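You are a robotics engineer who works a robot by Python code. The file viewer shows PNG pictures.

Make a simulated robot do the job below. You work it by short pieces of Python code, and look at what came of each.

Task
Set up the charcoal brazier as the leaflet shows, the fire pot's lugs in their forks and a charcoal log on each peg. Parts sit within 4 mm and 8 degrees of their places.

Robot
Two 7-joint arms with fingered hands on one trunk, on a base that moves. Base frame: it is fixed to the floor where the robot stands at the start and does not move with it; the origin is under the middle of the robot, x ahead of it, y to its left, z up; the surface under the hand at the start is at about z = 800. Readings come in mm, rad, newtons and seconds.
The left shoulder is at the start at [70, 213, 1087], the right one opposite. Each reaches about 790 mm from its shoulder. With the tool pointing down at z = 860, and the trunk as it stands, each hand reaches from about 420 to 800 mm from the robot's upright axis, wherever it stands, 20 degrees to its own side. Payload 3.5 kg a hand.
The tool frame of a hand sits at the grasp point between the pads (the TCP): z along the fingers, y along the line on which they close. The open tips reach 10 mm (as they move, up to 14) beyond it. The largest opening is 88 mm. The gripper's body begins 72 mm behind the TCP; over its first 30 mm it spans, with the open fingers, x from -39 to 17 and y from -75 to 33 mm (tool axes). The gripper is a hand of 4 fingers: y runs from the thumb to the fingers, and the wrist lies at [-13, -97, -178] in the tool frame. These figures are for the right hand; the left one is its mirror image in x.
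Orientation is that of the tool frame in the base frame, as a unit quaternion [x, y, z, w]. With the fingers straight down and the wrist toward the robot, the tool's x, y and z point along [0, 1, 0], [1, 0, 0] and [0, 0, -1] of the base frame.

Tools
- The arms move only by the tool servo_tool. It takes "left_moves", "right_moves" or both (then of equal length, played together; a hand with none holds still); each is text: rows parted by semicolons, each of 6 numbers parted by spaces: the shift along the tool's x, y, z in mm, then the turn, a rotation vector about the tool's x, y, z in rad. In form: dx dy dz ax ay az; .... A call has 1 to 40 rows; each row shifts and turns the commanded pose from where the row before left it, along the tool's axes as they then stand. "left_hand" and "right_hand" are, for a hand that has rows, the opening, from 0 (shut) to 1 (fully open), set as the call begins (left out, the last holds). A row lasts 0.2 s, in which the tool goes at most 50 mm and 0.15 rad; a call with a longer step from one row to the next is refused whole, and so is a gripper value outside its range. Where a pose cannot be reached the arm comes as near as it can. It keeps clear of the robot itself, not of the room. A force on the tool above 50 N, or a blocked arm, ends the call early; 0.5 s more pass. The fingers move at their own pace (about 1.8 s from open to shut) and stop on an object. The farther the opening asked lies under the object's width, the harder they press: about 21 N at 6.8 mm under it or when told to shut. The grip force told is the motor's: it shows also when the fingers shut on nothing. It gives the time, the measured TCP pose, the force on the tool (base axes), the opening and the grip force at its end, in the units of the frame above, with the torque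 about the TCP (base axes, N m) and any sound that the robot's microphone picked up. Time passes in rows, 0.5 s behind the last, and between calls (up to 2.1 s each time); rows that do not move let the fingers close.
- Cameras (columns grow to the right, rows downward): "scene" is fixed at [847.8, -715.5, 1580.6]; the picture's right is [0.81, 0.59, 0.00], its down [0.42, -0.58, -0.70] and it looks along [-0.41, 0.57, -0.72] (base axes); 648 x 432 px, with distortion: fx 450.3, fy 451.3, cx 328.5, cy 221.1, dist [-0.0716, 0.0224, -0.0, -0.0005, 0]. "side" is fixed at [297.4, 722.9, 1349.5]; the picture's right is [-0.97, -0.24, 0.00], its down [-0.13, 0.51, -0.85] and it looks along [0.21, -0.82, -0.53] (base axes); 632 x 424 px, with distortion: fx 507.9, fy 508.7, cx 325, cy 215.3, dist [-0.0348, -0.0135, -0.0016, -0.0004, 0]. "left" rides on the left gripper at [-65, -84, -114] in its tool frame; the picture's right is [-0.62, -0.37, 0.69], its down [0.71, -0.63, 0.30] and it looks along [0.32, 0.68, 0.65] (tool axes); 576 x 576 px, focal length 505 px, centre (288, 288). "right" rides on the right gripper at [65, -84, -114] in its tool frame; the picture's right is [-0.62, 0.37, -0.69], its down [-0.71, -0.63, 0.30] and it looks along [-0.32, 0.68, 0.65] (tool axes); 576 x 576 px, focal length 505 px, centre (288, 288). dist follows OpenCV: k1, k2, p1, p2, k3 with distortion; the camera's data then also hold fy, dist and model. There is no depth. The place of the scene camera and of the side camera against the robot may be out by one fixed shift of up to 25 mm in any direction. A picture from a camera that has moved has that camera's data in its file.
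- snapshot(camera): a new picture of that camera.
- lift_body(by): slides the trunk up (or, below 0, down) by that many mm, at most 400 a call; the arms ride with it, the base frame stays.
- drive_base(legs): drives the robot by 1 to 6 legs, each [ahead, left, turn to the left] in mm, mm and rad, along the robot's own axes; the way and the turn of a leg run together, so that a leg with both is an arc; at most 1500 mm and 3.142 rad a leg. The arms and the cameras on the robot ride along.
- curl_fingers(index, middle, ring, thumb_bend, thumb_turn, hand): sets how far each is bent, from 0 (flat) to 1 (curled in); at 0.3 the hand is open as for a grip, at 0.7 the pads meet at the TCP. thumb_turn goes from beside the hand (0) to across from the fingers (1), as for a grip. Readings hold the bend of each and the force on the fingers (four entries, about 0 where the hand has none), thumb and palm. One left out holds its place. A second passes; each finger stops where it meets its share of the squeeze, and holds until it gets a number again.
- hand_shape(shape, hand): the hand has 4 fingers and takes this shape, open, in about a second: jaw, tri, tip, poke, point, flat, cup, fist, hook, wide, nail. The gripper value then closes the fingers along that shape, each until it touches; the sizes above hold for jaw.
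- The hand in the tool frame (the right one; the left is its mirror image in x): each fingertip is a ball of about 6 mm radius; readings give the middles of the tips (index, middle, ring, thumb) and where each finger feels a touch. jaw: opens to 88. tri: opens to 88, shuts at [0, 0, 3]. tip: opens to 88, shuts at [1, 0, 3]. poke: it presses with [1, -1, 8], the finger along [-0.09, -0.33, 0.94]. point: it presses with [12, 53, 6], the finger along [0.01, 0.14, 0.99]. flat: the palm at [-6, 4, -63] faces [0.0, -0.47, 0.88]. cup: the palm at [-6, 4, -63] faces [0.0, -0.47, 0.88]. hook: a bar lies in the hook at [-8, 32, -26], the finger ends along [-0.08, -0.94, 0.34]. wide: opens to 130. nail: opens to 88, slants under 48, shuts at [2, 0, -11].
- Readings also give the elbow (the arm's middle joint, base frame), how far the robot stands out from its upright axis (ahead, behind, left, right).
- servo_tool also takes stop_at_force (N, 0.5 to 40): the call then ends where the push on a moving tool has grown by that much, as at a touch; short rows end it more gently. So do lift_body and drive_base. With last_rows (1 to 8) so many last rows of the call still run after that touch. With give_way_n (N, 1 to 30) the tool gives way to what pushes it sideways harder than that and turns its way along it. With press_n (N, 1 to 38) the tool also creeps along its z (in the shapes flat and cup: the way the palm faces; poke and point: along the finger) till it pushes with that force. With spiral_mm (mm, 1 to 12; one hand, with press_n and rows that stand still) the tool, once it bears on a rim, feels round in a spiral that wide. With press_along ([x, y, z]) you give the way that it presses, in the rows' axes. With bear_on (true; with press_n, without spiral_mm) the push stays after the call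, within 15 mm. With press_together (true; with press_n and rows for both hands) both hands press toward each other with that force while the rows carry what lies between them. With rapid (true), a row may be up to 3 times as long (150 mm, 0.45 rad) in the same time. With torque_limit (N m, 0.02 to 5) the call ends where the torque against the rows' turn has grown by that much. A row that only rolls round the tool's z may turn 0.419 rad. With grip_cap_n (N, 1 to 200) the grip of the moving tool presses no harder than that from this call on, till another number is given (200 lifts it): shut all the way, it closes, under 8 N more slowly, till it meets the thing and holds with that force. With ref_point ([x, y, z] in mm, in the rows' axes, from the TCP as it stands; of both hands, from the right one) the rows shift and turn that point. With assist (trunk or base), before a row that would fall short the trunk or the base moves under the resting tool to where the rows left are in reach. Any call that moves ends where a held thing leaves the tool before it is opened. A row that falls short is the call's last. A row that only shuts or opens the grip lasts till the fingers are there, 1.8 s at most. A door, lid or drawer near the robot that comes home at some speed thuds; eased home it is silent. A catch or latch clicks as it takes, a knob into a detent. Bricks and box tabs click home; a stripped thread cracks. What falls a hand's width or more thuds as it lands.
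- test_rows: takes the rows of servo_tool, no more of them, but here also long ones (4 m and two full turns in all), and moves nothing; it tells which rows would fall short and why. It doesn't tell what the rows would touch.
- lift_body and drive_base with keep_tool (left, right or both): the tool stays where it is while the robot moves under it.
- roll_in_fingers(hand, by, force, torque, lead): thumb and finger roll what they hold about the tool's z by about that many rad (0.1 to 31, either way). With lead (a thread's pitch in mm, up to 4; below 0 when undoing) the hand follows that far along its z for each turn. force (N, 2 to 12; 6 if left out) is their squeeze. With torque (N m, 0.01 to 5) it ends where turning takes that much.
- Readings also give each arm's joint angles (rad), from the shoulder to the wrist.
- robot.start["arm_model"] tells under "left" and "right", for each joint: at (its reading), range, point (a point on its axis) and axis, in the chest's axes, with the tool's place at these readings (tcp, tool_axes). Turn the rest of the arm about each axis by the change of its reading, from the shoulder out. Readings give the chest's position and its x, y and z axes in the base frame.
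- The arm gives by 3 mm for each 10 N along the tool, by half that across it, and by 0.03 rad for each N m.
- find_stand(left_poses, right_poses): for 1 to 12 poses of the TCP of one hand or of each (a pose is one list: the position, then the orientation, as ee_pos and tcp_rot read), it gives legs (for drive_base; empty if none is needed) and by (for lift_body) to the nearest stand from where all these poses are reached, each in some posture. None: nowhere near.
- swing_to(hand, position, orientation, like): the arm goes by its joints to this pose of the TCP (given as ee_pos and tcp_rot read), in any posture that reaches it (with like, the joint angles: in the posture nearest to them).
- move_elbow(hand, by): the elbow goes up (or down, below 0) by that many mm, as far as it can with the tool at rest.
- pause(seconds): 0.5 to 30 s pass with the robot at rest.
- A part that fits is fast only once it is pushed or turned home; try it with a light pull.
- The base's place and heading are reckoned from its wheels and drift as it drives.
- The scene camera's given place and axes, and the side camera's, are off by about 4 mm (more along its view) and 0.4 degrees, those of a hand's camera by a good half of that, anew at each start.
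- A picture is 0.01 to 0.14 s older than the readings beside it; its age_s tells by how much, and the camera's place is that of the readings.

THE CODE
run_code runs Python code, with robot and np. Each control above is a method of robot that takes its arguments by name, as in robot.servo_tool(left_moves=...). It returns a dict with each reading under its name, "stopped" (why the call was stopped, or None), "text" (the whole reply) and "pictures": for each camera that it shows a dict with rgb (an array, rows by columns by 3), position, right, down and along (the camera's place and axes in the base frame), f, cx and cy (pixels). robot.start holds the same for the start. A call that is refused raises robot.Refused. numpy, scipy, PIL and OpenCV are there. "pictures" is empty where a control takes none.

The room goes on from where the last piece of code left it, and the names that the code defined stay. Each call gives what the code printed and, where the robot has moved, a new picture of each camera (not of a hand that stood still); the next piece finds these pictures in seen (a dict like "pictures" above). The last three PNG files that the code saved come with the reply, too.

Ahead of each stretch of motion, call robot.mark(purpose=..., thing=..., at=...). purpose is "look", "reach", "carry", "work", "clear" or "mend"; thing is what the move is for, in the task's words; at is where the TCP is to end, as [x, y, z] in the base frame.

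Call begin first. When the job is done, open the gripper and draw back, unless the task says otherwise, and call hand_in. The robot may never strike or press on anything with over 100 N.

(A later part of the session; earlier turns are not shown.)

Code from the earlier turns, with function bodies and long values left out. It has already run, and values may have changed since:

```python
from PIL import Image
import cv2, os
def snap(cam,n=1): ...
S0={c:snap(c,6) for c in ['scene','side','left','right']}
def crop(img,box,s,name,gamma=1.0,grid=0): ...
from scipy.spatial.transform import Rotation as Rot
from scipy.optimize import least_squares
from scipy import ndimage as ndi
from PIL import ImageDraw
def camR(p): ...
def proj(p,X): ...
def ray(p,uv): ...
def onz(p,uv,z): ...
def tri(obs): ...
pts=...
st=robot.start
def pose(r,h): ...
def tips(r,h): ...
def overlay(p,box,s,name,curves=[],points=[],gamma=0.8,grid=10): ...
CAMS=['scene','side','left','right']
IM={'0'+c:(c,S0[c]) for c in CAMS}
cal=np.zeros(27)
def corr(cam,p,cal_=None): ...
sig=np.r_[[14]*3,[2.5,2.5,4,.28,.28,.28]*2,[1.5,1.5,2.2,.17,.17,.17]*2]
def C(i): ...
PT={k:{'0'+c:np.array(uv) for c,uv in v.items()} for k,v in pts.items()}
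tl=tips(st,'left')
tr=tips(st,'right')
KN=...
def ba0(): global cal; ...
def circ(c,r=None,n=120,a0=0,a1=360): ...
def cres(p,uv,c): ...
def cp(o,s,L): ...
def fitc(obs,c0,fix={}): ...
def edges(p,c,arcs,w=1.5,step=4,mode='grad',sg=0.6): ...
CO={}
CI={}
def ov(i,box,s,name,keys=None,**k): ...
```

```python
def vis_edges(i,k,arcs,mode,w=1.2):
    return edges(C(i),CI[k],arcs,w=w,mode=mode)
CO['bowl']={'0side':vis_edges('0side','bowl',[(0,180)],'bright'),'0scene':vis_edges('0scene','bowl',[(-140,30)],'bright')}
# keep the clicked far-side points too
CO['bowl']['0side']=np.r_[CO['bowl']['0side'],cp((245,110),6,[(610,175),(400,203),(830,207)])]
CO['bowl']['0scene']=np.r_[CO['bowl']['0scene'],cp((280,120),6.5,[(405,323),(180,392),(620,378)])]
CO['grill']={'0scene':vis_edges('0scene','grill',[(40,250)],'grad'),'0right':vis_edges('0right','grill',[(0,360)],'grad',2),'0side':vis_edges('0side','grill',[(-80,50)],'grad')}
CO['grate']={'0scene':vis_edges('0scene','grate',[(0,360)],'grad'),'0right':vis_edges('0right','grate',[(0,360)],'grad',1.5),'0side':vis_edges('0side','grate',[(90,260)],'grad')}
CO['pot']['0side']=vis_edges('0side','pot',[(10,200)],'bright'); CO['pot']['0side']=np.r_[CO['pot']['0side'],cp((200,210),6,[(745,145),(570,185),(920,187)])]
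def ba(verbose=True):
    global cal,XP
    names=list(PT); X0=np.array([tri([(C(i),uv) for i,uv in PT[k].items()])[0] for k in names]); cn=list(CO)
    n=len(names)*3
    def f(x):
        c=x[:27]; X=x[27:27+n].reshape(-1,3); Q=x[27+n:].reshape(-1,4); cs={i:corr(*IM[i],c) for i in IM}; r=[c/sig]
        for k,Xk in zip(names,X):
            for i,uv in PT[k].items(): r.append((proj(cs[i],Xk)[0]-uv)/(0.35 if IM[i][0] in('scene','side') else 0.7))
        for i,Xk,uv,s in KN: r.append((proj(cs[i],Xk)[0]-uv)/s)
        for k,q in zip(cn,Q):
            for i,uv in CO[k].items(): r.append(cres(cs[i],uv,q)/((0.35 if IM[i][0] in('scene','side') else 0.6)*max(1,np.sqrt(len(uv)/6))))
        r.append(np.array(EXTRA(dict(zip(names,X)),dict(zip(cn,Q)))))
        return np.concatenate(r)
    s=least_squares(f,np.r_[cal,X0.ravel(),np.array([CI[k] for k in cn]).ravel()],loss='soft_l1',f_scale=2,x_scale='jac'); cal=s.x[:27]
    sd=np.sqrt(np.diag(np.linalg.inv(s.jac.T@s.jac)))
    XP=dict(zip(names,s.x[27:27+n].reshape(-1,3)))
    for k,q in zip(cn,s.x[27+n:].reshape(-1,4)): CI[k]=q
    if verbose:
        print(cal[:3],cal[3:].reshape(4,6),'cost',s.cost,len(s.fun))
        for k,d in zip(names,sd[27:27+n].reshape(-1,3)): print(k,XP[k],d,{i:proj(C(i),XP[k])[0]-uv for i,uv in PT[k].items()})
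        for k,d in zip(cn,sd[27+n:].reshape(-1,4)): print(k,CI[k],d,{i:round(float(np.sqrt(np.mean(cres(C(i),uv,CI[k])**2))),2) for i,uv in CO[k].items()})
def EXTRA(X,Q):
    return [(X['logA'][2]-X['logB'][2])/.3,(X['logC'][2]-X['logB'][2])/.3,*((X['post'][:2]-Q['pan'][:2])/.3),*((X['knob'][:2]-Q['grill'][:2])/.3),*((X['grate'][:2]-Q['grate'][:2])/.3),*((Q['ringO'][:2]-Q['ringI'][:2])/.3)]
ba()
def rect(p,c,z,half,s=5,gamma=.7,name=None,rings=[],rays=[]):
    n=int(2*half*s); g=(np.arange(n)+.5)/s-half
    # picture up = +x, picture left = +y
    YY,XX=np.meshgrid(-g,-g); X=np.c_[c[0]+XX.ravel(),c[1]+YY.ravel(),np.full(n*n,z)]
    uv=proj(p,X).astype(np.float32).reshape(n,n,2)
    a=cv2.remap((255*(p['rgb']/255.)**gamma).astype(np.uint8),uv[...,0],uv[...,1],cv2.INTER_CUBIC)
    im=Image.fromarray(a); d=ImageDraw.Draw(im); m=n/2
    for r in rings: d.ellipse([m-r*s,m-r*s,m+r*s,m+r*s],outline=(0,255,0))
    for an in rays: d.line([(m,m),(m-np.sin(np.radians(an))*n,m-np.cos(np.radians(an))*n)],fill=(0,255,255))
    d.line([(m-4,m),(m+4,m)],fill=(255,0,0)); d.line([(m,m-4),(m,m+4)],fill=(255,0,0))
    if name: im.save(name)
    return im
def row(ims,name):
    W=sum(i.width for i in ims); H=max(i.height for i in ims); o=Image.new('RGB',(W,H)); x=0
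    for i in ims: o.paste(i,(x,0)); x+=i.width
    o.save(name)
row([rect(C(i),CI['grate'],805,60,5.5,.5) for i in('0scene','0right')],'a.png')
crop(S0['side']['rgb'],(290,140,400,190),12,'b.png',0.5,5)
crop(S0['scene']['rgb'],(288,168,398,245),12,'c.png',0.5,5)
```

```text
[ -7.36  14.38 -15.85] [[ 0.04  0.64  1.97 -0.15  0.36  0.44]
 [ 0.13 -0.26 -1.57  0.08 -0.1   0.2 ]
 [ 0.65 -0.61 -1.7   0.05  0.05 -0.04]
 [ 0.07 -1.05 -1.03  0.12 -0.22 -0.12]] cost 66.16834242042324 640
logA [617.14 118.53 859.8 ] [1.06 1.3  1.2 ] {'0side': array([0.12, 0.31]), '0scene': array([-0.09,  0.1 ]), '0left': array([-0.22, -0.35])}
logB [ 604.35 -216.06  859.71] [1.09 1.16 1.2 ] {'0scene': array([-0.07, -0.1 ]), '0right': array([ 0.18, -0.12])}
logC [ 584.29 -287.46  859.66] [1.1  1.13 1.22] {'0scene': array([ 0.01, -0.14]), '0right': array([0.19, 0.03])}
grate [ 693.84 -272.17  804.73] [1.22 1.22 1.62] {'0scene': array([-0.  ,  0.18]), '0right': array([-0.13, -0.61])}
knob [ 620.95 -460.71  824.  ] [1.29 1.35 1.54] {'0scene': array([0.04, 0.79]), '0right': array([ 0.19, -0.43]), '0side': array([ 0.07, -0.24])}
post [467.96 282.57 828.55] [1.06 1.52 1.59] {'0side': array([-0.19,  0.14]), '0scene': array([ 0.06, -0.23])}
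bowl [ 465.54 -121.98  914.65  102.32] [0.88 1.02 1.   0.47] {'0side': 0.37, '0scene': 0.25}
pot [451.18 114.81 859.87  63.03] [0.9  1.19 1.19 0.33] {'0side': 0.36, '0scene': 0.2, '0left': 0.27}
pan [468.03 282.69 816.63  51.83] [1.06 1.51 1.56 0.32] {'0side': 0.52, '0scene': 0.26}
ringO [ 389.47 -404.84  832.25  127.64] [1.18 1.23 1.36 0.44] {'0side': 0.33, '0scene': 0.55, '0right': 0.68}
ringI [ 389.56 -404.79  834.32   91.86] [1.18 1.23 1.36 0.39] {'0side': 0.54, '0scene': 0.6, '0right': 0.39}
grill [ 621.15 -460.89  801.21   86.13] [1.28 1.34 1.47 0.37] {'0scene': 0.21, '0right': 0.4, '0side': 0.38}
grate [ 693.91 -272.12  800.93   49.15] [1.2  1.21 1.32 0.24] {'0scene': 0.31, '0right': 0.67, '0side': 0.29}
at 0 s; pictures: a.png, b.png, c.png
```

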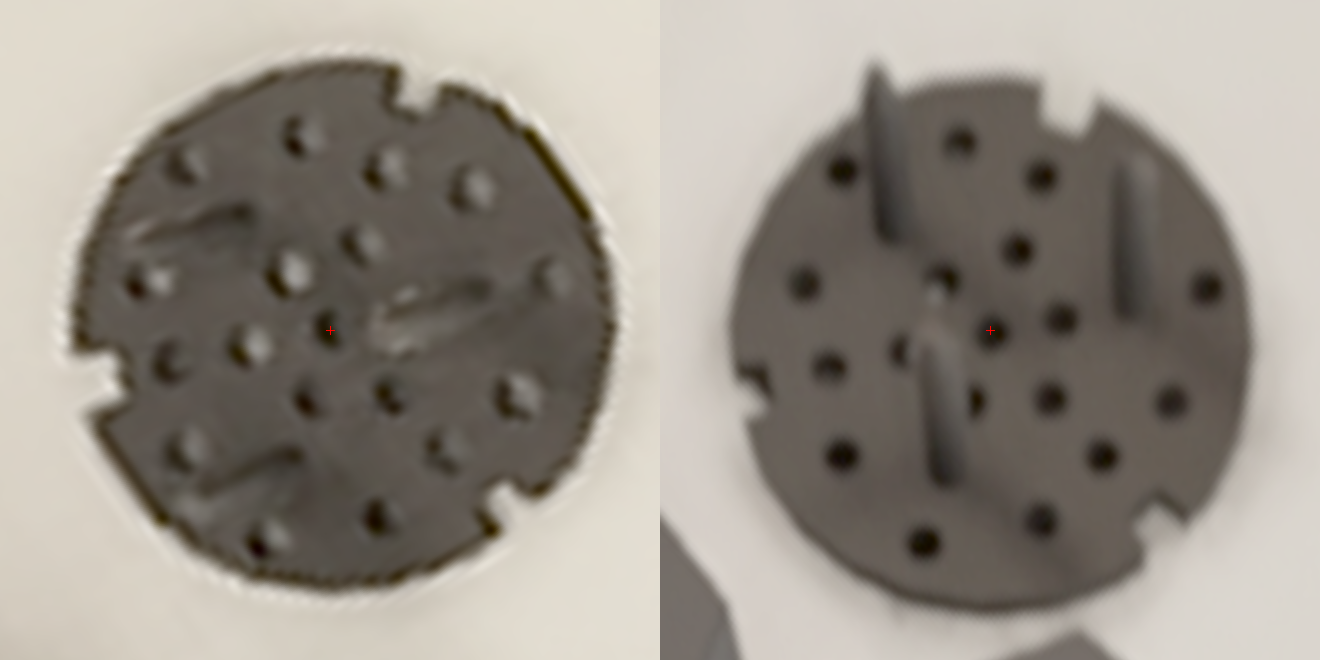

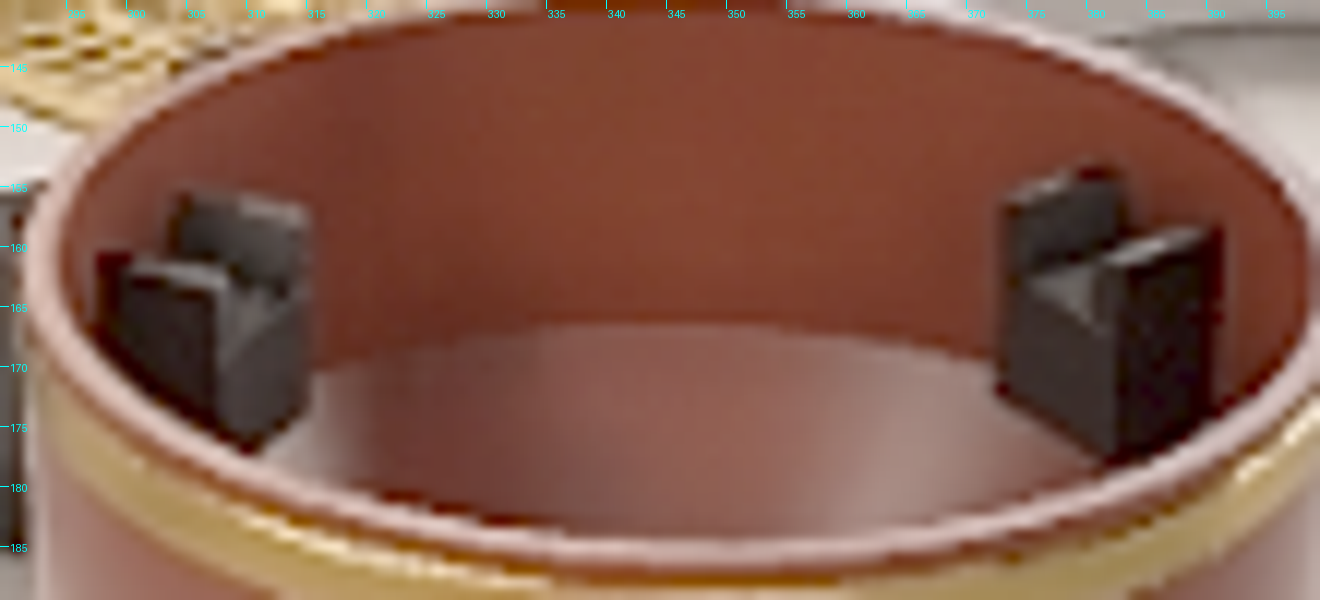

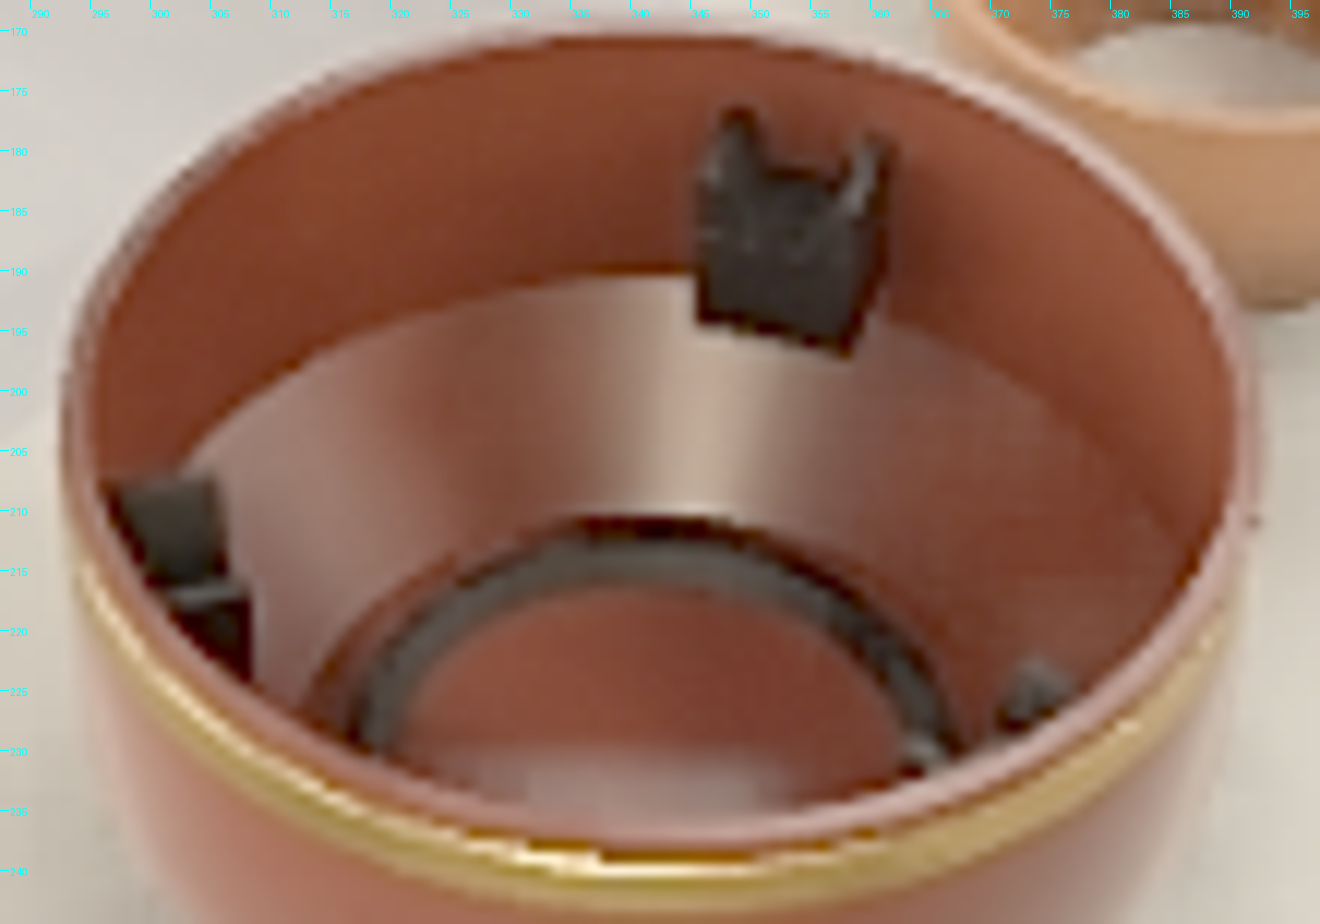

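```python
B=CI['bowl'][:2].copy()
def pol(X,c): d=np.array(X)[...,:2]-np.array(c)[:2]; return np.stack([np.hypot(d[...,0],d[...,1]),np.degrees(np.arctan2(d[...,1],d[...,0])),np.array(X)[...,2]],-1)
sd_=lambda L:cp((290,140),12,L); sc_=lambda L:cp((288,168),12,L)
for n,a,b in [('near prong',(1112,258),(215,478)),('far prong',(1008,203),(245,590))]:
    X,e=tri([(C('0side'),sd_(a)),(C('0scene'),sc_(b))]); print(n,X,pol(X,B),e)
for z in (897,900,903):
    print(z,pol(onz(C('0side'),sd_([(1112,258),(1008,203),(225,272),(307,208)]),z),B),pol(onz(C('0scene'),sc_([(215,478),(245,590),(712,185),(850,205),(1030,662)]),z),B))
row([rect(C(i),B,900,110,3,.5,rings=[80,100]) for i in('0scene','0side')],'a.png')
row([rect(C(i),CI['pot'],845,105,2.2,.7,rings=[60,90]) for i in('0scene','0side','0left')],'b.png')
crop(S0['right']['rgb'],(0,340,180,576),5,'c.png',0.7,10)
```

```text
near prong [ 403.28 -169.66  897.07] [  78.42 -142.55  897.07] [array([ 0.09, -0.03]), array([0.08, 0.04])]
far prong [ 423.74 -188.1   896.24] [  78.22 -122.3   896.24] [array([ 0.03, -0.01]), array([0.03, 0.01])]
897 [[  78.26 -142.5   897.  ]
 [  76.91 -123.08  897.  ]
 [  78.76   -5.87  897.  ]
 [  79.64  -25.91  897.  ]] [[  78.59 -142.7   897.  ]
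 [  78.51 -121.82  897.  ]
 [  76.57  116.62  897.  ]
 [  79.29   97.39  897.  ]
 [  78.72   -2.11  897.  ]]
900 [[  75.29 -146.62  900.  ]
 [  72.22 -126.44  900.  ]
 [  76.64   -1.57  900.  ]
 [  75.58  -22.29  900.  ]] [[  78.53 -140.44  900.  ]
 [  79.53 -119.8   900.  ]
 [  73.14  116.36  900.  ]
 [  76.14   96.39  900.  ]
 [  80.19   -3.92  900.  ]]
903 [[  72.73 -151.06  903.  ]
 [  67.82 -130.25  903.  ]
 [  74.96    2.94  903.  ]
 [  71.86  -18.27  903.  ]] [[  78.6  -138.18  903.  ]
 [  80.65 -117.83  903.  ]
 [  69.71  116.07  903.  ]
 [  73.02   95.29  903.  ]
 [  81.74   -5.67  903.  ]]
at 0 s; pictures: a.png, b.png, c.png
```

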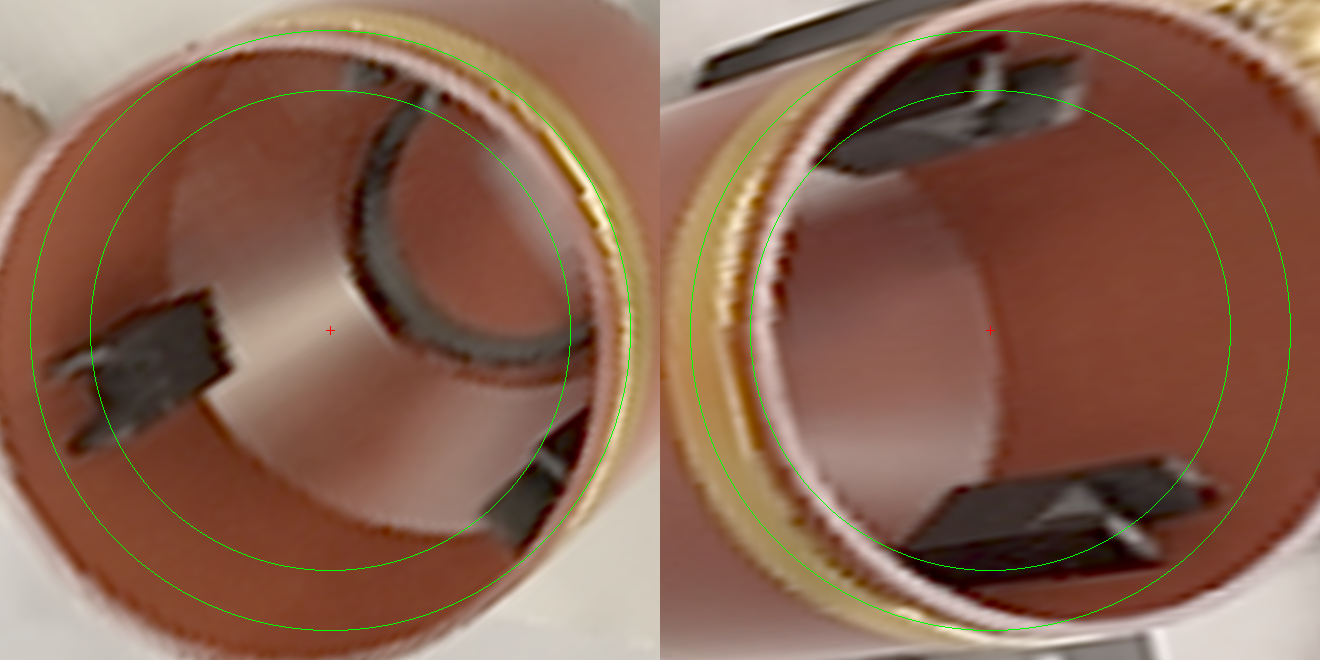

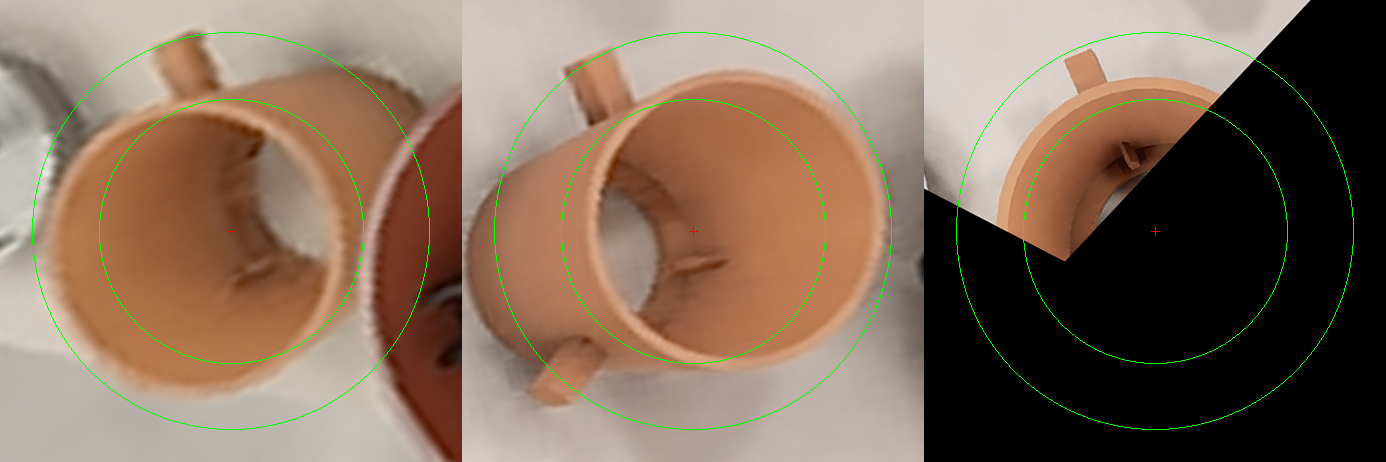

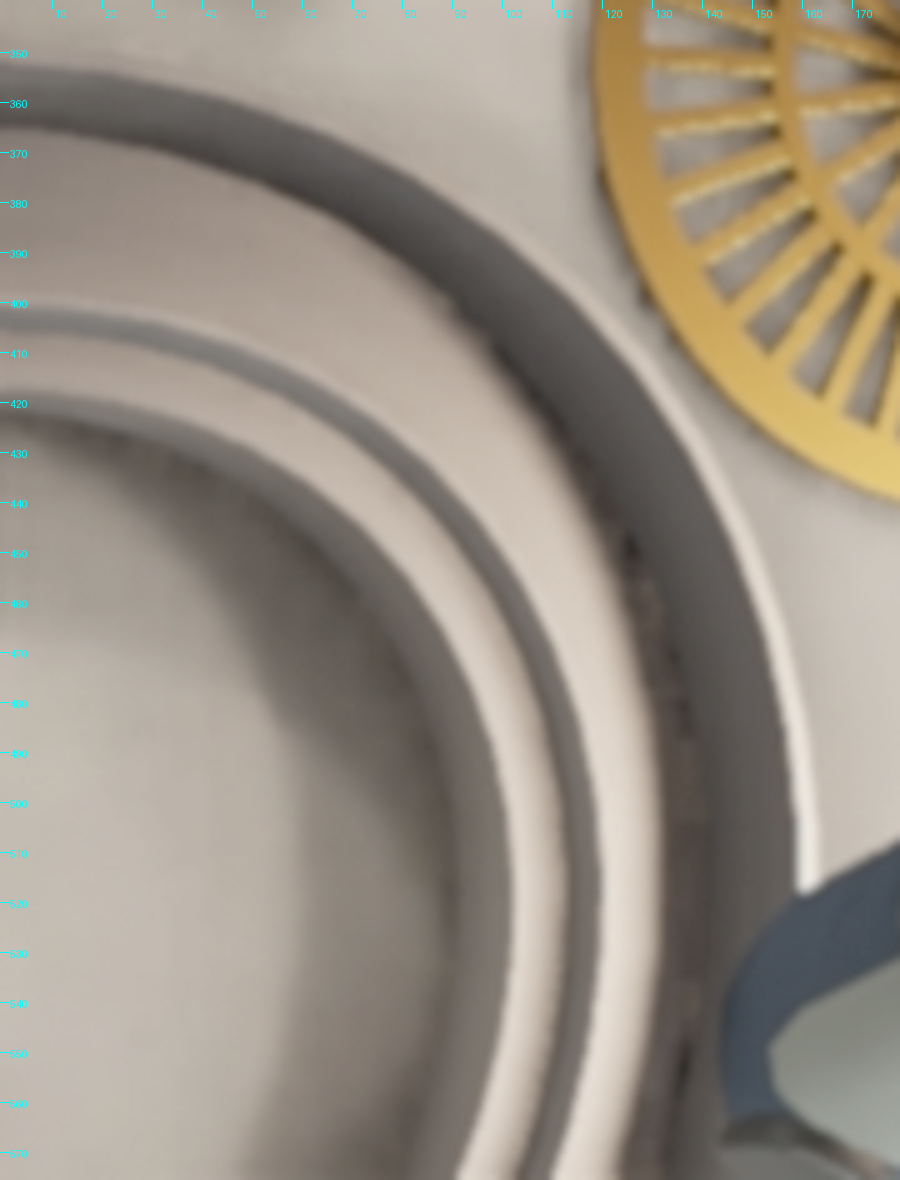

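```python
def box(c,ang,r0,r1,w,z0,z1):
    u=np.array([np.cos(np.radians(ang)),np.sin(np.radians(ang))]); v=np.array([-u[1],u[0]])
    P_=lambda r,s,z:[*(np.array(c[:2])+u*r+v*s),z]
    h=w/2
    return np.array([P_(r0,-h,z1),P_(r1,-h,z1),P_(r1,h,z1),P_(r0,h,z1),P_(r1,h,z1),P_(r1,h,z0),P_(r0,h,z0),P_(r1,h,z0),P_(r1,-h,z0),P_(r1,-h,z1),P_(r1,-h,z0),P_(r0,-h,z0)])
PC=CI['pot'][:2].copy()
# lug corners
lf=lambda L:cp((380,270),4,L); sa=lambda L:cp((200,210),6,L); sb=lambda L:cp((280,120),6.5,L)
for n,o in [('lug c1',[('0left',lf((414,614))),('0side',sa((398,364))),('0scene',sb((947,352)))]),('lug c2',[('0left',lf((380,684))),('0side',sa((400,388)))]),
            ('rib top',[('0left',lf((655,778))),]),]:
    if len(o)>1:
        X,e=tri([(C(i),uv) for i,uv in o]); print(n,X,pol(X,PC),e)
def potmodel(c,zb,a0):
    L=[circ([*c,zb+61,65.5]),circ([*c,zb+61,60.5]),circ([*c,zb,54]),circ([*c,zb+5,50]),circ([*c,zb+5,39])]
    for k in range(3): L.append(box(c,a0+120*k,60,91,14,zb+33,zb+43))
    return L
M=potmodel(PC,799,20)
overlay(C('0side'),(255,220,380,320),9,'a.png',M); overlay(C('0left'),(460,380,576,576),6,'b.png',M); overlay(C('0scene'),(355,135,435,200),12,'c.png',M)
```

```text
lug c1 [536.53 145.52 839.32] [ 90.71  19.79 839.32] [array([-0.44, -0.33]), array([0.38, 0.06]), array([0.11, 0.03])]
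lug c2 [531.16 157.57 841.25] [ 90.69  28.13 841.25] [array([-1.17, -1.11]), array([0.61, 0.24])]
at 0 s; pictures: a.png, b.png, c.png
```

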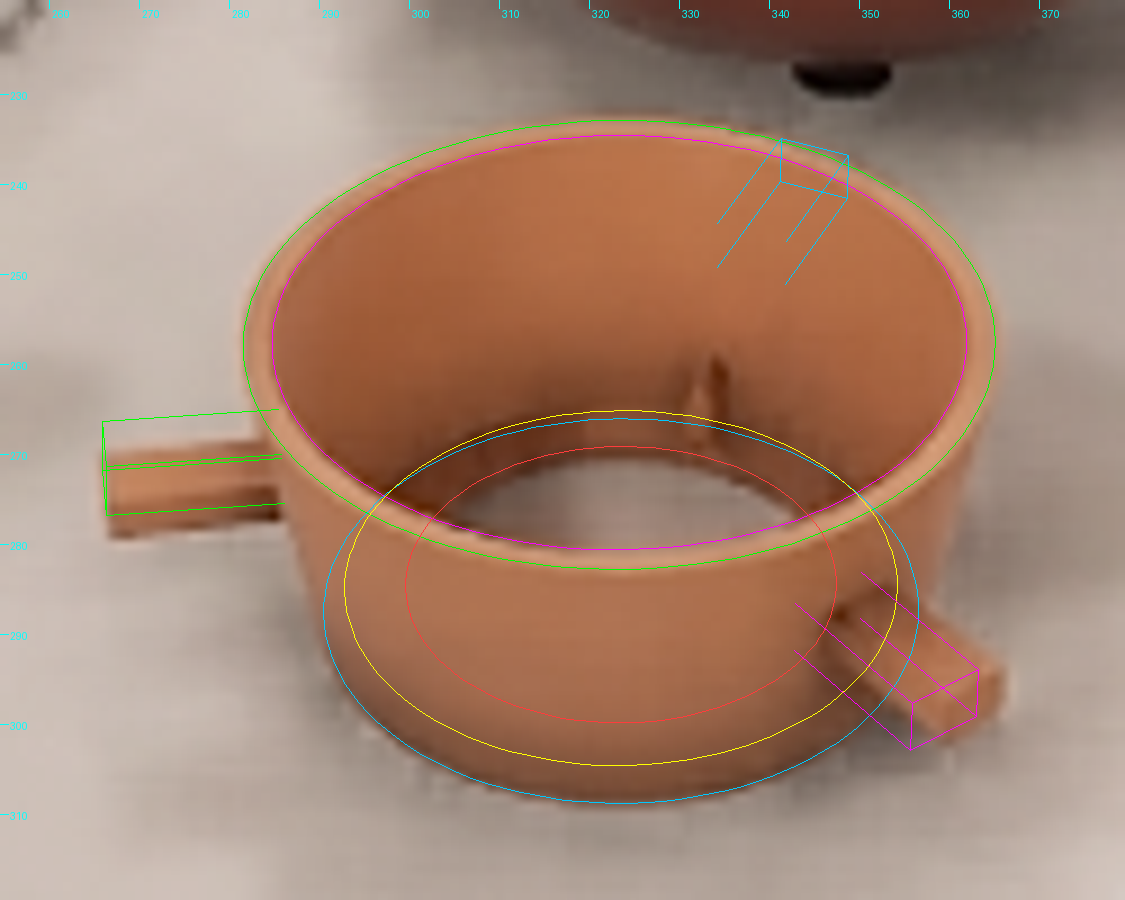

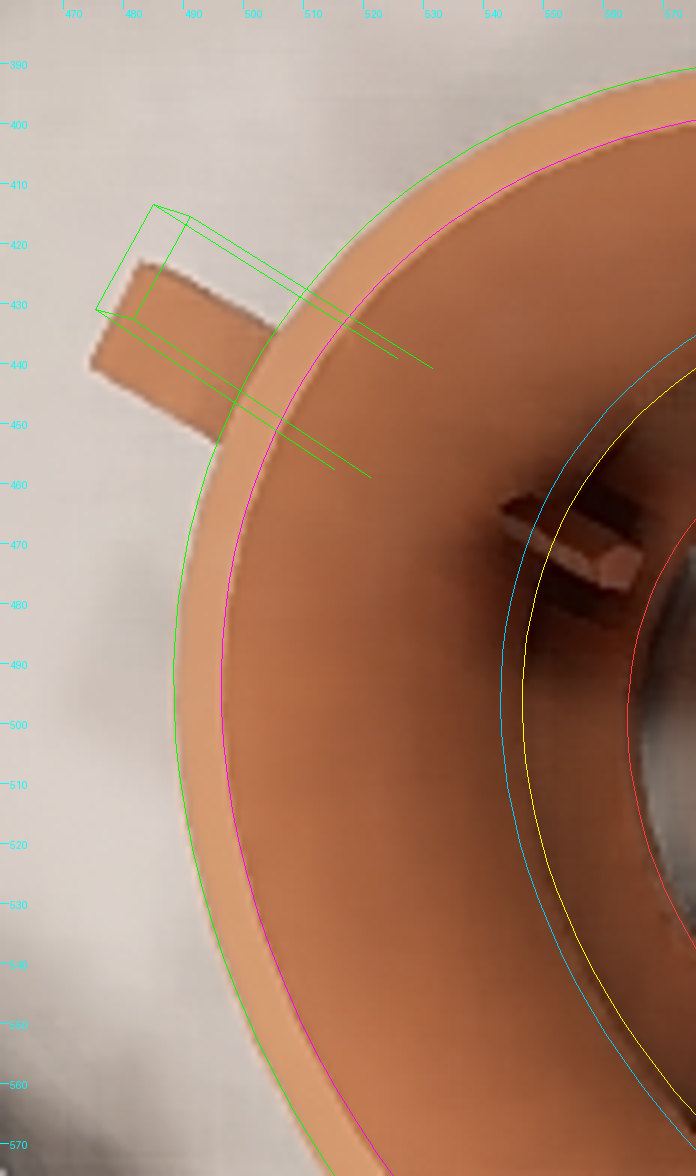

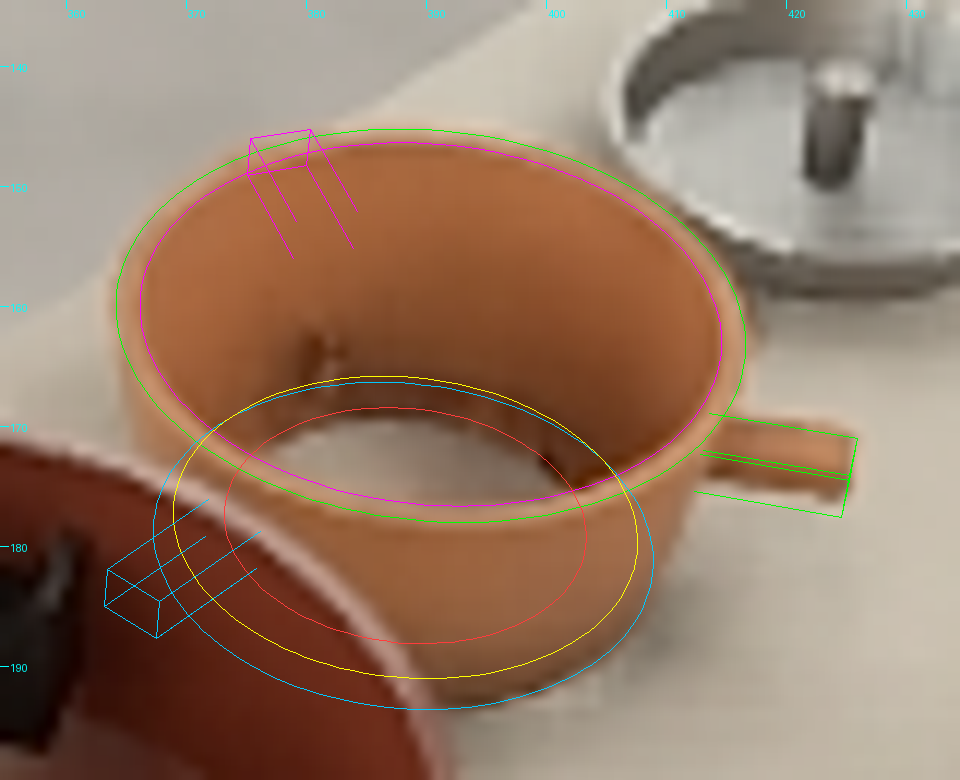

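```python
def potmodel(c,zb,a0):
    L=[circ([*c,zb+61,65.5]),circ([*c,zb+61,60.5]),circ([*c,zb,54]),circ([*c,zb+5,49.5]),circ([*c,zb+5,38])]
    for k in range(3): L.append(box(c,a0+120*k,60,90.5,14,zb+33,zb+42))
    return L
PA=CI['pan'][:2]
M=potmodel(PC,799,23.5)+[circ([*PA,817,53]),circ([*PA,817,50.5]),circ([*PA,801.5,46]),circ([*PA,828.5,6.5]),circ([*PA,801.5,6.5])]
overlay(C('0side'),(230,220,380,395),7,'a.png',M)
# seat ring in the bowl
for nm,L in {'inner':[(405,740),(450,650),(530,600),(640,582),(760,610),(860,675),(905,740)],'outer':[(345,735),(390,630),(480,560),(640,517),(780,550),(900,640),(960,750)],'floor edge':[(300,700),(360,620),(470,548),(640,513)],'knee':[(190,462),(330,355),(500,293),(680,272),(900,310),(1100,440)]}.items():
    c,e=fitc({'0scene':sc_(L)},[*B,815,52],{0:B[0],1:B[1]}); print(nm,c,e)
AM=robot.start['arm_model']
def fk(h,q,st_=None,full=False):
    m=AM[h]; R=np.eye(3); t=np.zeros(3); pts_=[]
    for j in range(7):
        a=np.array(m['axis'][j]); a=a/np.linalg.norm(a); p=np.array(m['point'][j]); pts_.append(R@p+t)
        Rj=Rot.from_rotvec(a*(q[j]-m['at'][j])).as_matrix(); t=t+R@(p-Rj@p); R=R@Rj
    s=st_ or last; Cc=np.array(s['chest axes']).T; c=np.array(s['chest position'])
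    P_=Cc@(R@np.array(m['tcp'])+t)+c; RR=Cc@R@np.array(m['tool_axes']).T
    if full: return P_,RR,np.array(pts_)@Cc.T+c
    return P_,RR
last=st
def Rz(yaw,tilt=0,roll=0):
    # yaw: heading of tool y (thumb->fingers) in deg; tilt>0: fingers lean forward (along +y)
    R0=np.array([[0,1,0],[1,0,0],[0,0,-1.]]).T
    return Rot.from_euler('z',yaw,degrees=True).as_matrix()@R0@Rot.from_euler('xy',[-tilt,roll],degrees=True).as_matrix()
def ik(h,p,R,q0=None,st_=None):
    m=AM[h]; rg=np.array(m['range']); q0=np.array(q0 if q0 is not None else last[h+'_joint angles'])
    def f(q):
        P_,RR=fk(h,q,st_); return np.r_[P_-p,200*Rot.from_matrix(RR@R.T).as_rotvec(),0.5*(q-q0),8*np.maximum(0,.2-(q-rg[:,0])),8*np.maximum(0,.2-(rg[:,1]-q))]
    s=least_squares(f,np.clip(q0,rg[:,0]+1e-3,rg[:,1]-1e-3),bounds=(rg[:,0],rg[:,1])); return s.x,np.linalg.norm(s.fun[:6])
for h in('left','right'): print(fk(h,st[h+'_joint angles'])[0],st[h+'_ee_pos'])
def rep(h,p,yaw,tilt=0):
    q,e=ik(h,np.array(p,float),Rz(yaw,tilt)); print(h,p,yaw,tilt,'q',q,'err %.1f'%e,'elbow',fk(h,q,full=True)[2][3])
for y in (0,-30,-60): rep('left',[468,283,820],y); rep('left',[465,-122,835],y)
for y in (-60,-75,-90,-110): rep('left',[451,178,845],y); rep('left',[465,-59,895],y)
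for y in (60,75,90,110): rep('right',[451,52,845],y); rep('right',[465,-185,895],y)
```

```text
inner [ 465.54 -121.98  820.34   47.09] 0.37098151853420425
outer [ 465.54 -121.98  826.03   57.14] 0.464967015737952
floor edge [ 465.54 -121.98  817.87   68.36] 0.14068079993853488
knee [ 465.54 -121.98  855.01   97.92] 0.5060458787937959
[ 486.41  114.27 1076.77] [488.7, 114.6, 1078.2]
[ 423.38 -365.06 1120.6 ] [427.0, -366.2, 1120.7]
left [468, 283, 820] 0 0 q [ 2.43  0.67  0.14  2.17  0.29  0.42 -0.52] err 0.0 elbow [ 243.6   394.75 1242.38]
left [465, -122, 835] 0 0 q [ 1.87 -0.31  1.22  1.46  1.29  0.3   0.22] err 0.1 elbow [ 332.44   96.25 1155.66]
left [468, 283, 820] -30 0 q [ 2.45  0.84  0.07  2.04  0.07  0.04 -1.19] err 0.0 elbow [ 218.15  431.38 1220.48]
left [465, -122, 835] -30 0 q [ 2.09 -0.21  0.92  1.69  0.64  0.21 -0.18] err 0.0 elbow [ 323.93  129.81 1212.21]
left [468, 283, 820] -60 0 q [ 2.37  0.8   0.07  1.83 -0.05 -0.41 -1.6 ] err 0.0 elbow [ 234.3   424.41 1212.54]
left [465, -122, 835] -60 0 q [ 2.17 -0.19  0.64  1.66  0.06 -0.01 -0.65] err 0.0 elbow [ 318.71  139.28 1227.53]
left [451, 178, 845] -60 0 q [ 2.38  0.67  0.26  2.05  0.03 -0.18 -1.39] err 0.0 elbow [ 251.84  390.7  1237.57]
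left [465, -59, 895] -60 0 q [ 2.33  0.03  0.66  1.84  0.08 -0.09 -0.73] err 0.0 elbow [ 298.71  205.81 1273.06]
left [451, 178, 845] -75 0 q [ 2.35  0.63  0.25  1.95 -0.04 -0.4  -1.58] err 0.0 elbow [ 262.5   381.16 1235.19]
left [465, -59, 895] -75 0 q [ 2.28  0.06  0.63  1.75 -0.03 -0.27 -0.99] err 0.0 elbow [ 308.3   214.51 1260.84]
left [451, 178, 845] -90 0 q [ 2.3   0.56  0.23  1.83 -0.11 -0.62 -1.74] err 0.0 elbow [ 277.33  363.85 1233.7 ]
left [465, -59, 895] -90 0 q [ 2.23  0.05  0.61  1.64 -0.13 -0.48 -1.19] err 0.0 elbow [ 317.28  212.95 1247.91]
left [451, 178, 845] -110 0 q [ 2.24  0.43  0.19  1.69 -0.22 -0.87 -1.93] err 0.0 elbow [ 299.08  331.65 1230.74]
left [465, -59, 895] -110 0 q [ 2.16  0.    0.58  1.45 -0.24 -0.78 -1.4 ] err 0.0 elbow [ 328.56  198.58 1228.46]
right [451, 52, 845] 60 0 q [ 2.36 -0.21  0.36  1.89 -0.28  0.07 -0.62] err 0.0 elbow [ 290.89 -140.54 1268.84]
right [465, -185, 895] 60 0 q [ 2.37 -0.14 -0.59  1.94 -1.14 -0.14 -0.94] err 0.0 elbow [ 292.55 -186.23 1278.75]
right [451, 52, 845] 75 0 q [ 2.31 -0.21  0.27  1.79 -0.47 -0.1  -0.84] err 0.0 elbow [ 300.28 -142.92 1257.85]
right [465, -185, 895] 75 0 q [ 2.31 -0.09 -0.59  1.8  -1.23 -0.31 -1.06] err 0.0 elbow [ 304.2  -200.55 1265.93]
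right [451, 52, 845] 90 0 q [ 2.25 -0.21  0.22  1.66 -0.6  -0.29 -1.01] err 0.0 elbow [ 311.03 -144.19 1242.99]
right [465, -185, 895] 90 0 q [ 2.27 -0.03 -0.53  1.66 -1.27 -0.5  -1.18] err 0.0 elbow [ 311.96 -219.14 1255.62]
right [451, 52, 845] 110 0 q [ 2.15 -0.21  0.19  1.46 -0.74 -0.58 -1.19] err 0.0 elbow [ 325.73 -144.17 1217.72]
right [465, -185, 895] 110 0 q [ 2.21  0.07 -0.39  1.47 -1.27 -0.78 -1.31] err 0.0 elbow [ 320.46 -242.39 1240.05]
at 0 s; pictures: a.png
```

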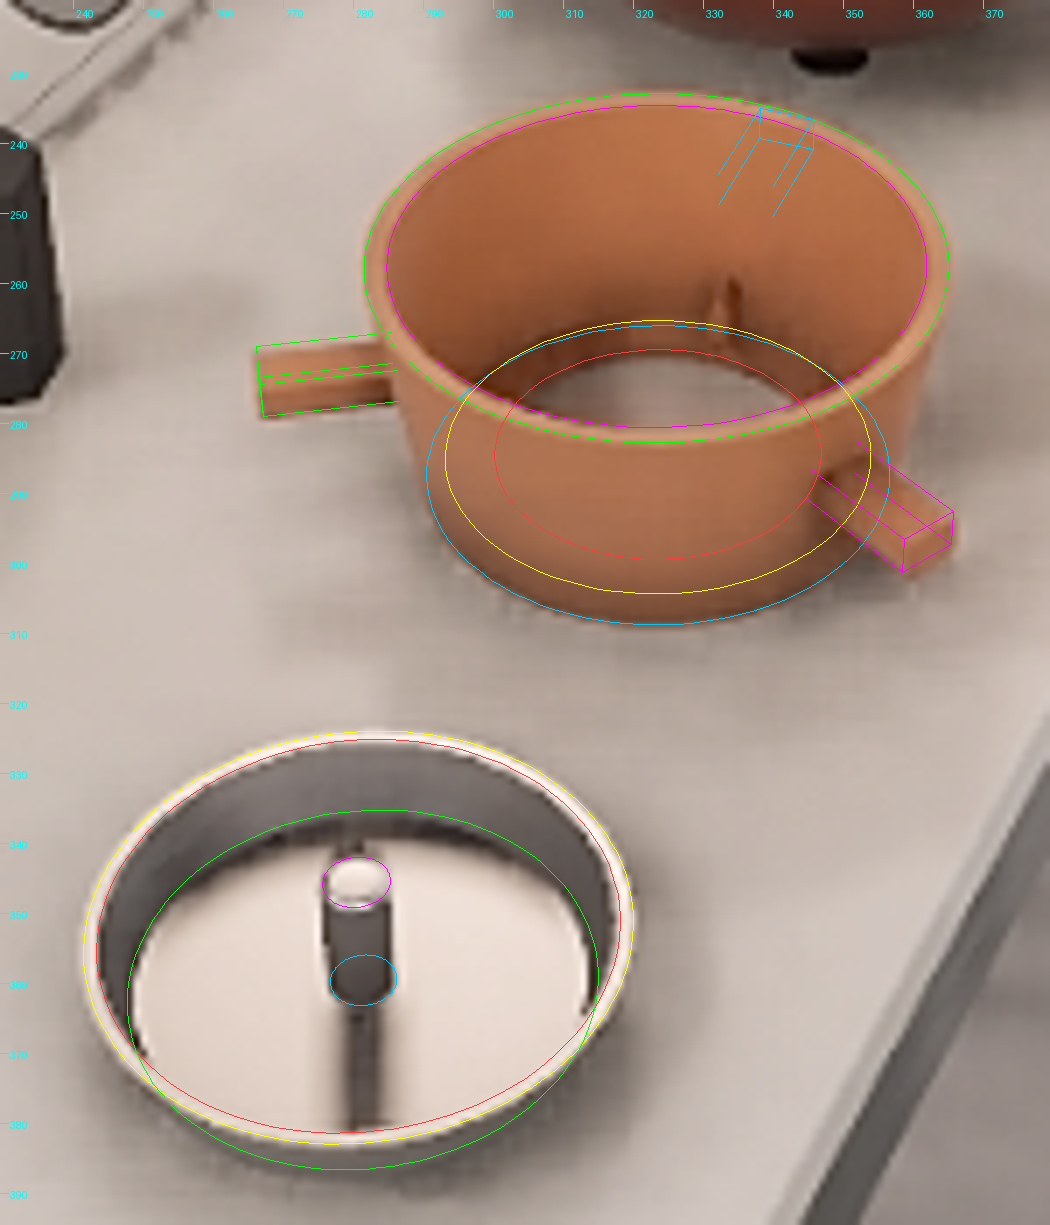

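```python
from scipy.spatial.transform import Slerp
from scipy.interpolate import PchipInterpolator
def curve(wps,n=400,rnd=True):
    P_=np.array([w[0] for w in wps],float); Rs=Rot.from_matrix(np.array([w[1] for w in wps]))
    d=[max(np.linalg.norm(P_[i+1]-P_[i]),320*(Rs[i].inv()*Rs[i+1]).magnitude(),1e-3) for i in range(len(wps)-1)]
    s=np.r_[0,np.cumsum(d)]; s/=s[-1]
    fp=PchipInterpolator(s,P_) if len(wps)>2 and rnd else (lambda u:np.stack([np.interp(u,s,P_[:,k]) for k in range(3)],-1))
    fr=Slerp(s,Rs)
    return lambda u:(fp(np.clip(u,0,1)),fr(np.clip(u,0,1)))
def ease(n,a=.25):
    t=(np.arange(n)+.5)/n; v=np.minimum(1,np.minimum(t,1-t)/a)*.85+.15; return np.r_[0,np.cumsum(v)/v.sum()]
def torows(P_,Rs):
    out=[]
    for k in range(len(P_)-1):
        out.append(np.r_[Rs[k].inv().apply(P_[k+1]-P_[k]),(Rs[k].inv()*Rs[k+1]).as_rotvec()])
    return np.array(out)
def txt(rows): return '; '.join(' '.join(('%.3f'%v if i<3 else '%.5f'%v) for i,v in enumerate(r)) for r in rows)
def plan(paths,v=42,w=.135,a=.25,nmin=1,start=None):
    cv={}
    for h,wps in paths.items():
        cv[h]=wps if callable(wps) else curve([(start or {}).get(h) or pose(last,h)]+list(wps))
    for n in range(nmin,41):
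        u=ease(n,a) if a else np.linspace(0,1,n+1); rows={h:torows(*c(u)) for h,c in cv.items()}
        if all(np.linalg.norm(r[:,:3],axis=1).max()<=v and np.linalg.norm(r[:,3:],axis=1).max()<=w for r in rows.values()): return rows
    raise Exception('too long')
def show(r):
    print('t',r['clock'],'stopped',r['stopped'])
    for h in('left','right'):
        p,R=pose(r,h); yaw=np.degrees(np.arctan2(R[1,1],R[0,1]))
        print(h,p,'yaw %.1f'%yaw,'z',np.round(R[:,2],3).tolist(),'F',r[h+'_ft_force'],'M',r[h+'_moment'],'w',r[h+'_grip_width'],'gf',r[h+'_finger_force'],r[h+'_finger forces'])
def upd(r):
    global last; last=r; show(r)
    t=r['text']; ex=[l for l in t.split('\n') if not l.startswith(('clock','left_','right_','trunk travel','robot x','stands out','chest'))]
    if ex: print('|'.join(ex))
    return r
def test(paths,**k):
    rows=plan(paths,**k); r=robot.test_rows(**{h+'_moves':txt(x) for h,x in rows.items()}); print(len(list(rows.values())[0]),'rows:',r['text'][:700]); return r
def go(paths,v=42,w=.135,a=.25,nmin=1,hold=0,**kw):
    rows=plan(paths,v,w,a,nmin)
    if hold: rows={h:np.r_[x,np.zeros((hold,6))] for h,x in rows.items()}
    return upd(robot.servo_tool(**{h+'_moves':txt(x) for h,x in rows.items()},**kw))
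W=lambda x,y,z,yaw,tilt=0,roll=0:(np.array([x,y,z],float),Rz(yaw,tilt,roll))
path={'left':[W(470,265,960,-15),W(PA[0],PA[1],885,-20)]}
test(path)
robot.mark(purpose='reach',thing='ash pan',at=[float(PA[0]),float(PA[1]),885])
r=upd(robot.hand_shape(shape='tri',hand='left')); print(r['left_fingertips'],r['left_bend'])
r=go(path,left_hand=0.45); print(r['left_fingertips'],r['left_bend'])
```

```text
9 rows: every row is in reach
left fingertips at the last pose, as now bent (base frame): [[512.0, 261.0, 883.0], [518.0, 273.0, 882.0], [523.0, 287.0, 885.0], [421.0, 299.0, 884.0]]
t 0.9 stopped None
left [ 488.5  114.4 1078.7] yaw -0.2 z [-0.001, 0.001, -1.0] F [0.6, 0.8, -0.3] M [0.01, 0.01, -0.01] w 86.4 gf 0.0 [0.0, 0.0, 0.0, 0.0, 0.0, 0.1]
right [ 426.8 -366.5 1121.1] yaw 0.0 z [-0.003, 0.0, -1.0] F [-0.7, 0.0, -0.1] M [0.02, -0.02, 0.04] w 87.5 gf 0.1 [0.0, 0.1, 0.1, 0.0, 0.1, 0.0]
[[-7.4, 49.9, 1.8], [6.9, 50.7, 2.8], [21.5, -6.8, -41.6], [0.7, -49.8, 0.3]] [0.31, 0.3, 0.92, 0.3, 0.97]
t 3.7 stopped None
left [465.1 281.7 882.9] yaw -20.0 z [-0.003, -0.002, -1.0] F [-0.2, -0.4, 0.6] M [0.01, 0.01, 0.02] w 38.7 gf 0.1 [0.1, 0.0, 0.1, 0.0, 0.0, 0.0]
right [ 427.7 -364.6 1120.6] yaw 0.0 z [-0.003, 0.0, -1.0] F [-0.1, 0.7, -0.4] M [0.01, 0.04, 0.03] w 87.5 gf 0.1 [0.0, 0.0, 0.0, 0.0, 0.0, 0.1]
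left joints allow a turn about the tool's z of: [3.316, -4.538]
[[-7.1, 24.2, 3.4], [6.7, 24.9, 2.5], [21.2, -6.1, -47.9], [-0.2, -26.2, 2.6]] [0.52, 0.53, 0.95, 0.52, 1.0]
at 4 s; pictures: scene, left, side
```

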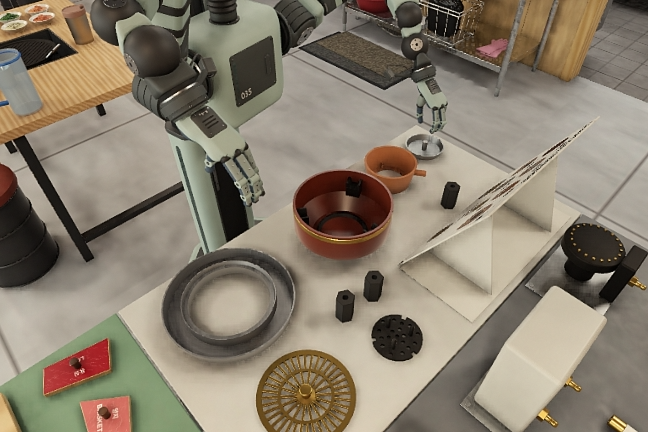

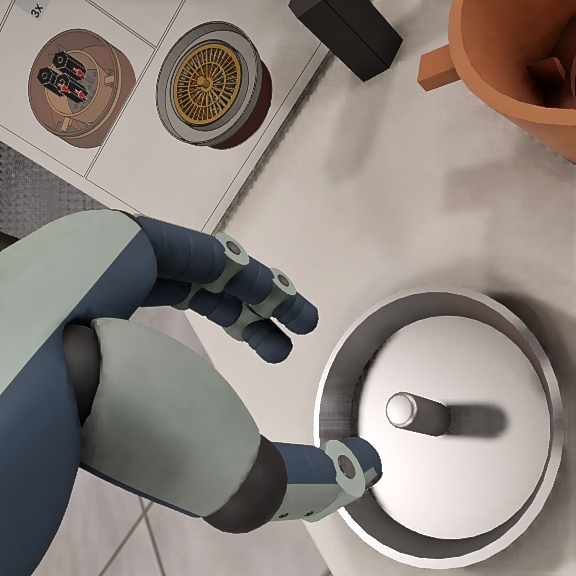

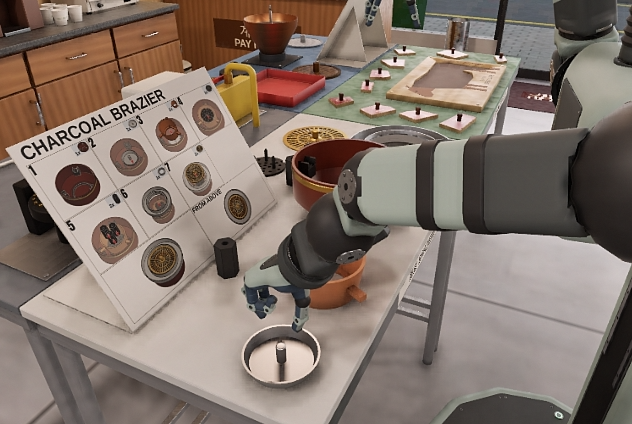

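```python
r=robot.snapshot(camera='left'); print(r.keys()); print({k:v for k,v in r['pictures']['left'].items() if k!='rgb'}); print({k:v for k,v in seen['left'].items() if k!='rgb'})
p,R=pose(last,'left'); print(p+R@np.array([-65,-84,-114]))
p0,R0=pose(st,'left'); print('mount',R0.T@(S0['left']['position']-p0))
IM['1left']=('left',snap('left',4)); IM['1side']=('side',snap('side',4)); IM['1scene']=('scene',snap('scene',4))
M=potmodel(PC,799,23.5)+[circ([*PA,817,53]),circ([*PA,817,50.5]),circ([*PA,801.5,46]),circ([*PA,828.5,6.5]),circ([*PA,801.5,6.5])]
overlay(C('1left'),(240,0,576,576),2.2,'a.png',M,points=tips(last,'left'),grid=20)
crop(IM['1left'][1]['rgb'],(15,15,150,160),8,'b.png',0.7)
overlay(C('1side'),(230,260,340,395),8,'c.png',M,points=tips(last,'left'))
```

```text
dict_keys(['stopped', 'text', 'taken', 'pictures'])
{'position': array([365. , 249.5, 996.9]), 'right': array([-0.56, -0.46, -0.69]), 'down': array([-0.35,  0.89, -0.31]), 'along': array([ 0.75,  0.07, -0.65]), 'f': 504.8, 'cx': 288.0, 'cy': 288.0, 'age_s': 0.034}
{'position': array([365. , 249.5, 996.9]), 'right': array([-0.56, -0.46, -0.69]), 'down': array([-0.35,  0.89, -0.31]), 'along': array([ 0.75,  0.07, -0.65]), 'f': 504.8, 'cx': 288.0, 'cy': 288.0, 'age_s': 0.034}
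[364.28 249.69 997.3 ]
mount [ -65.57  -82.58 -114.68]
at 4 s; pictures: a.png, b.png, c.png
```

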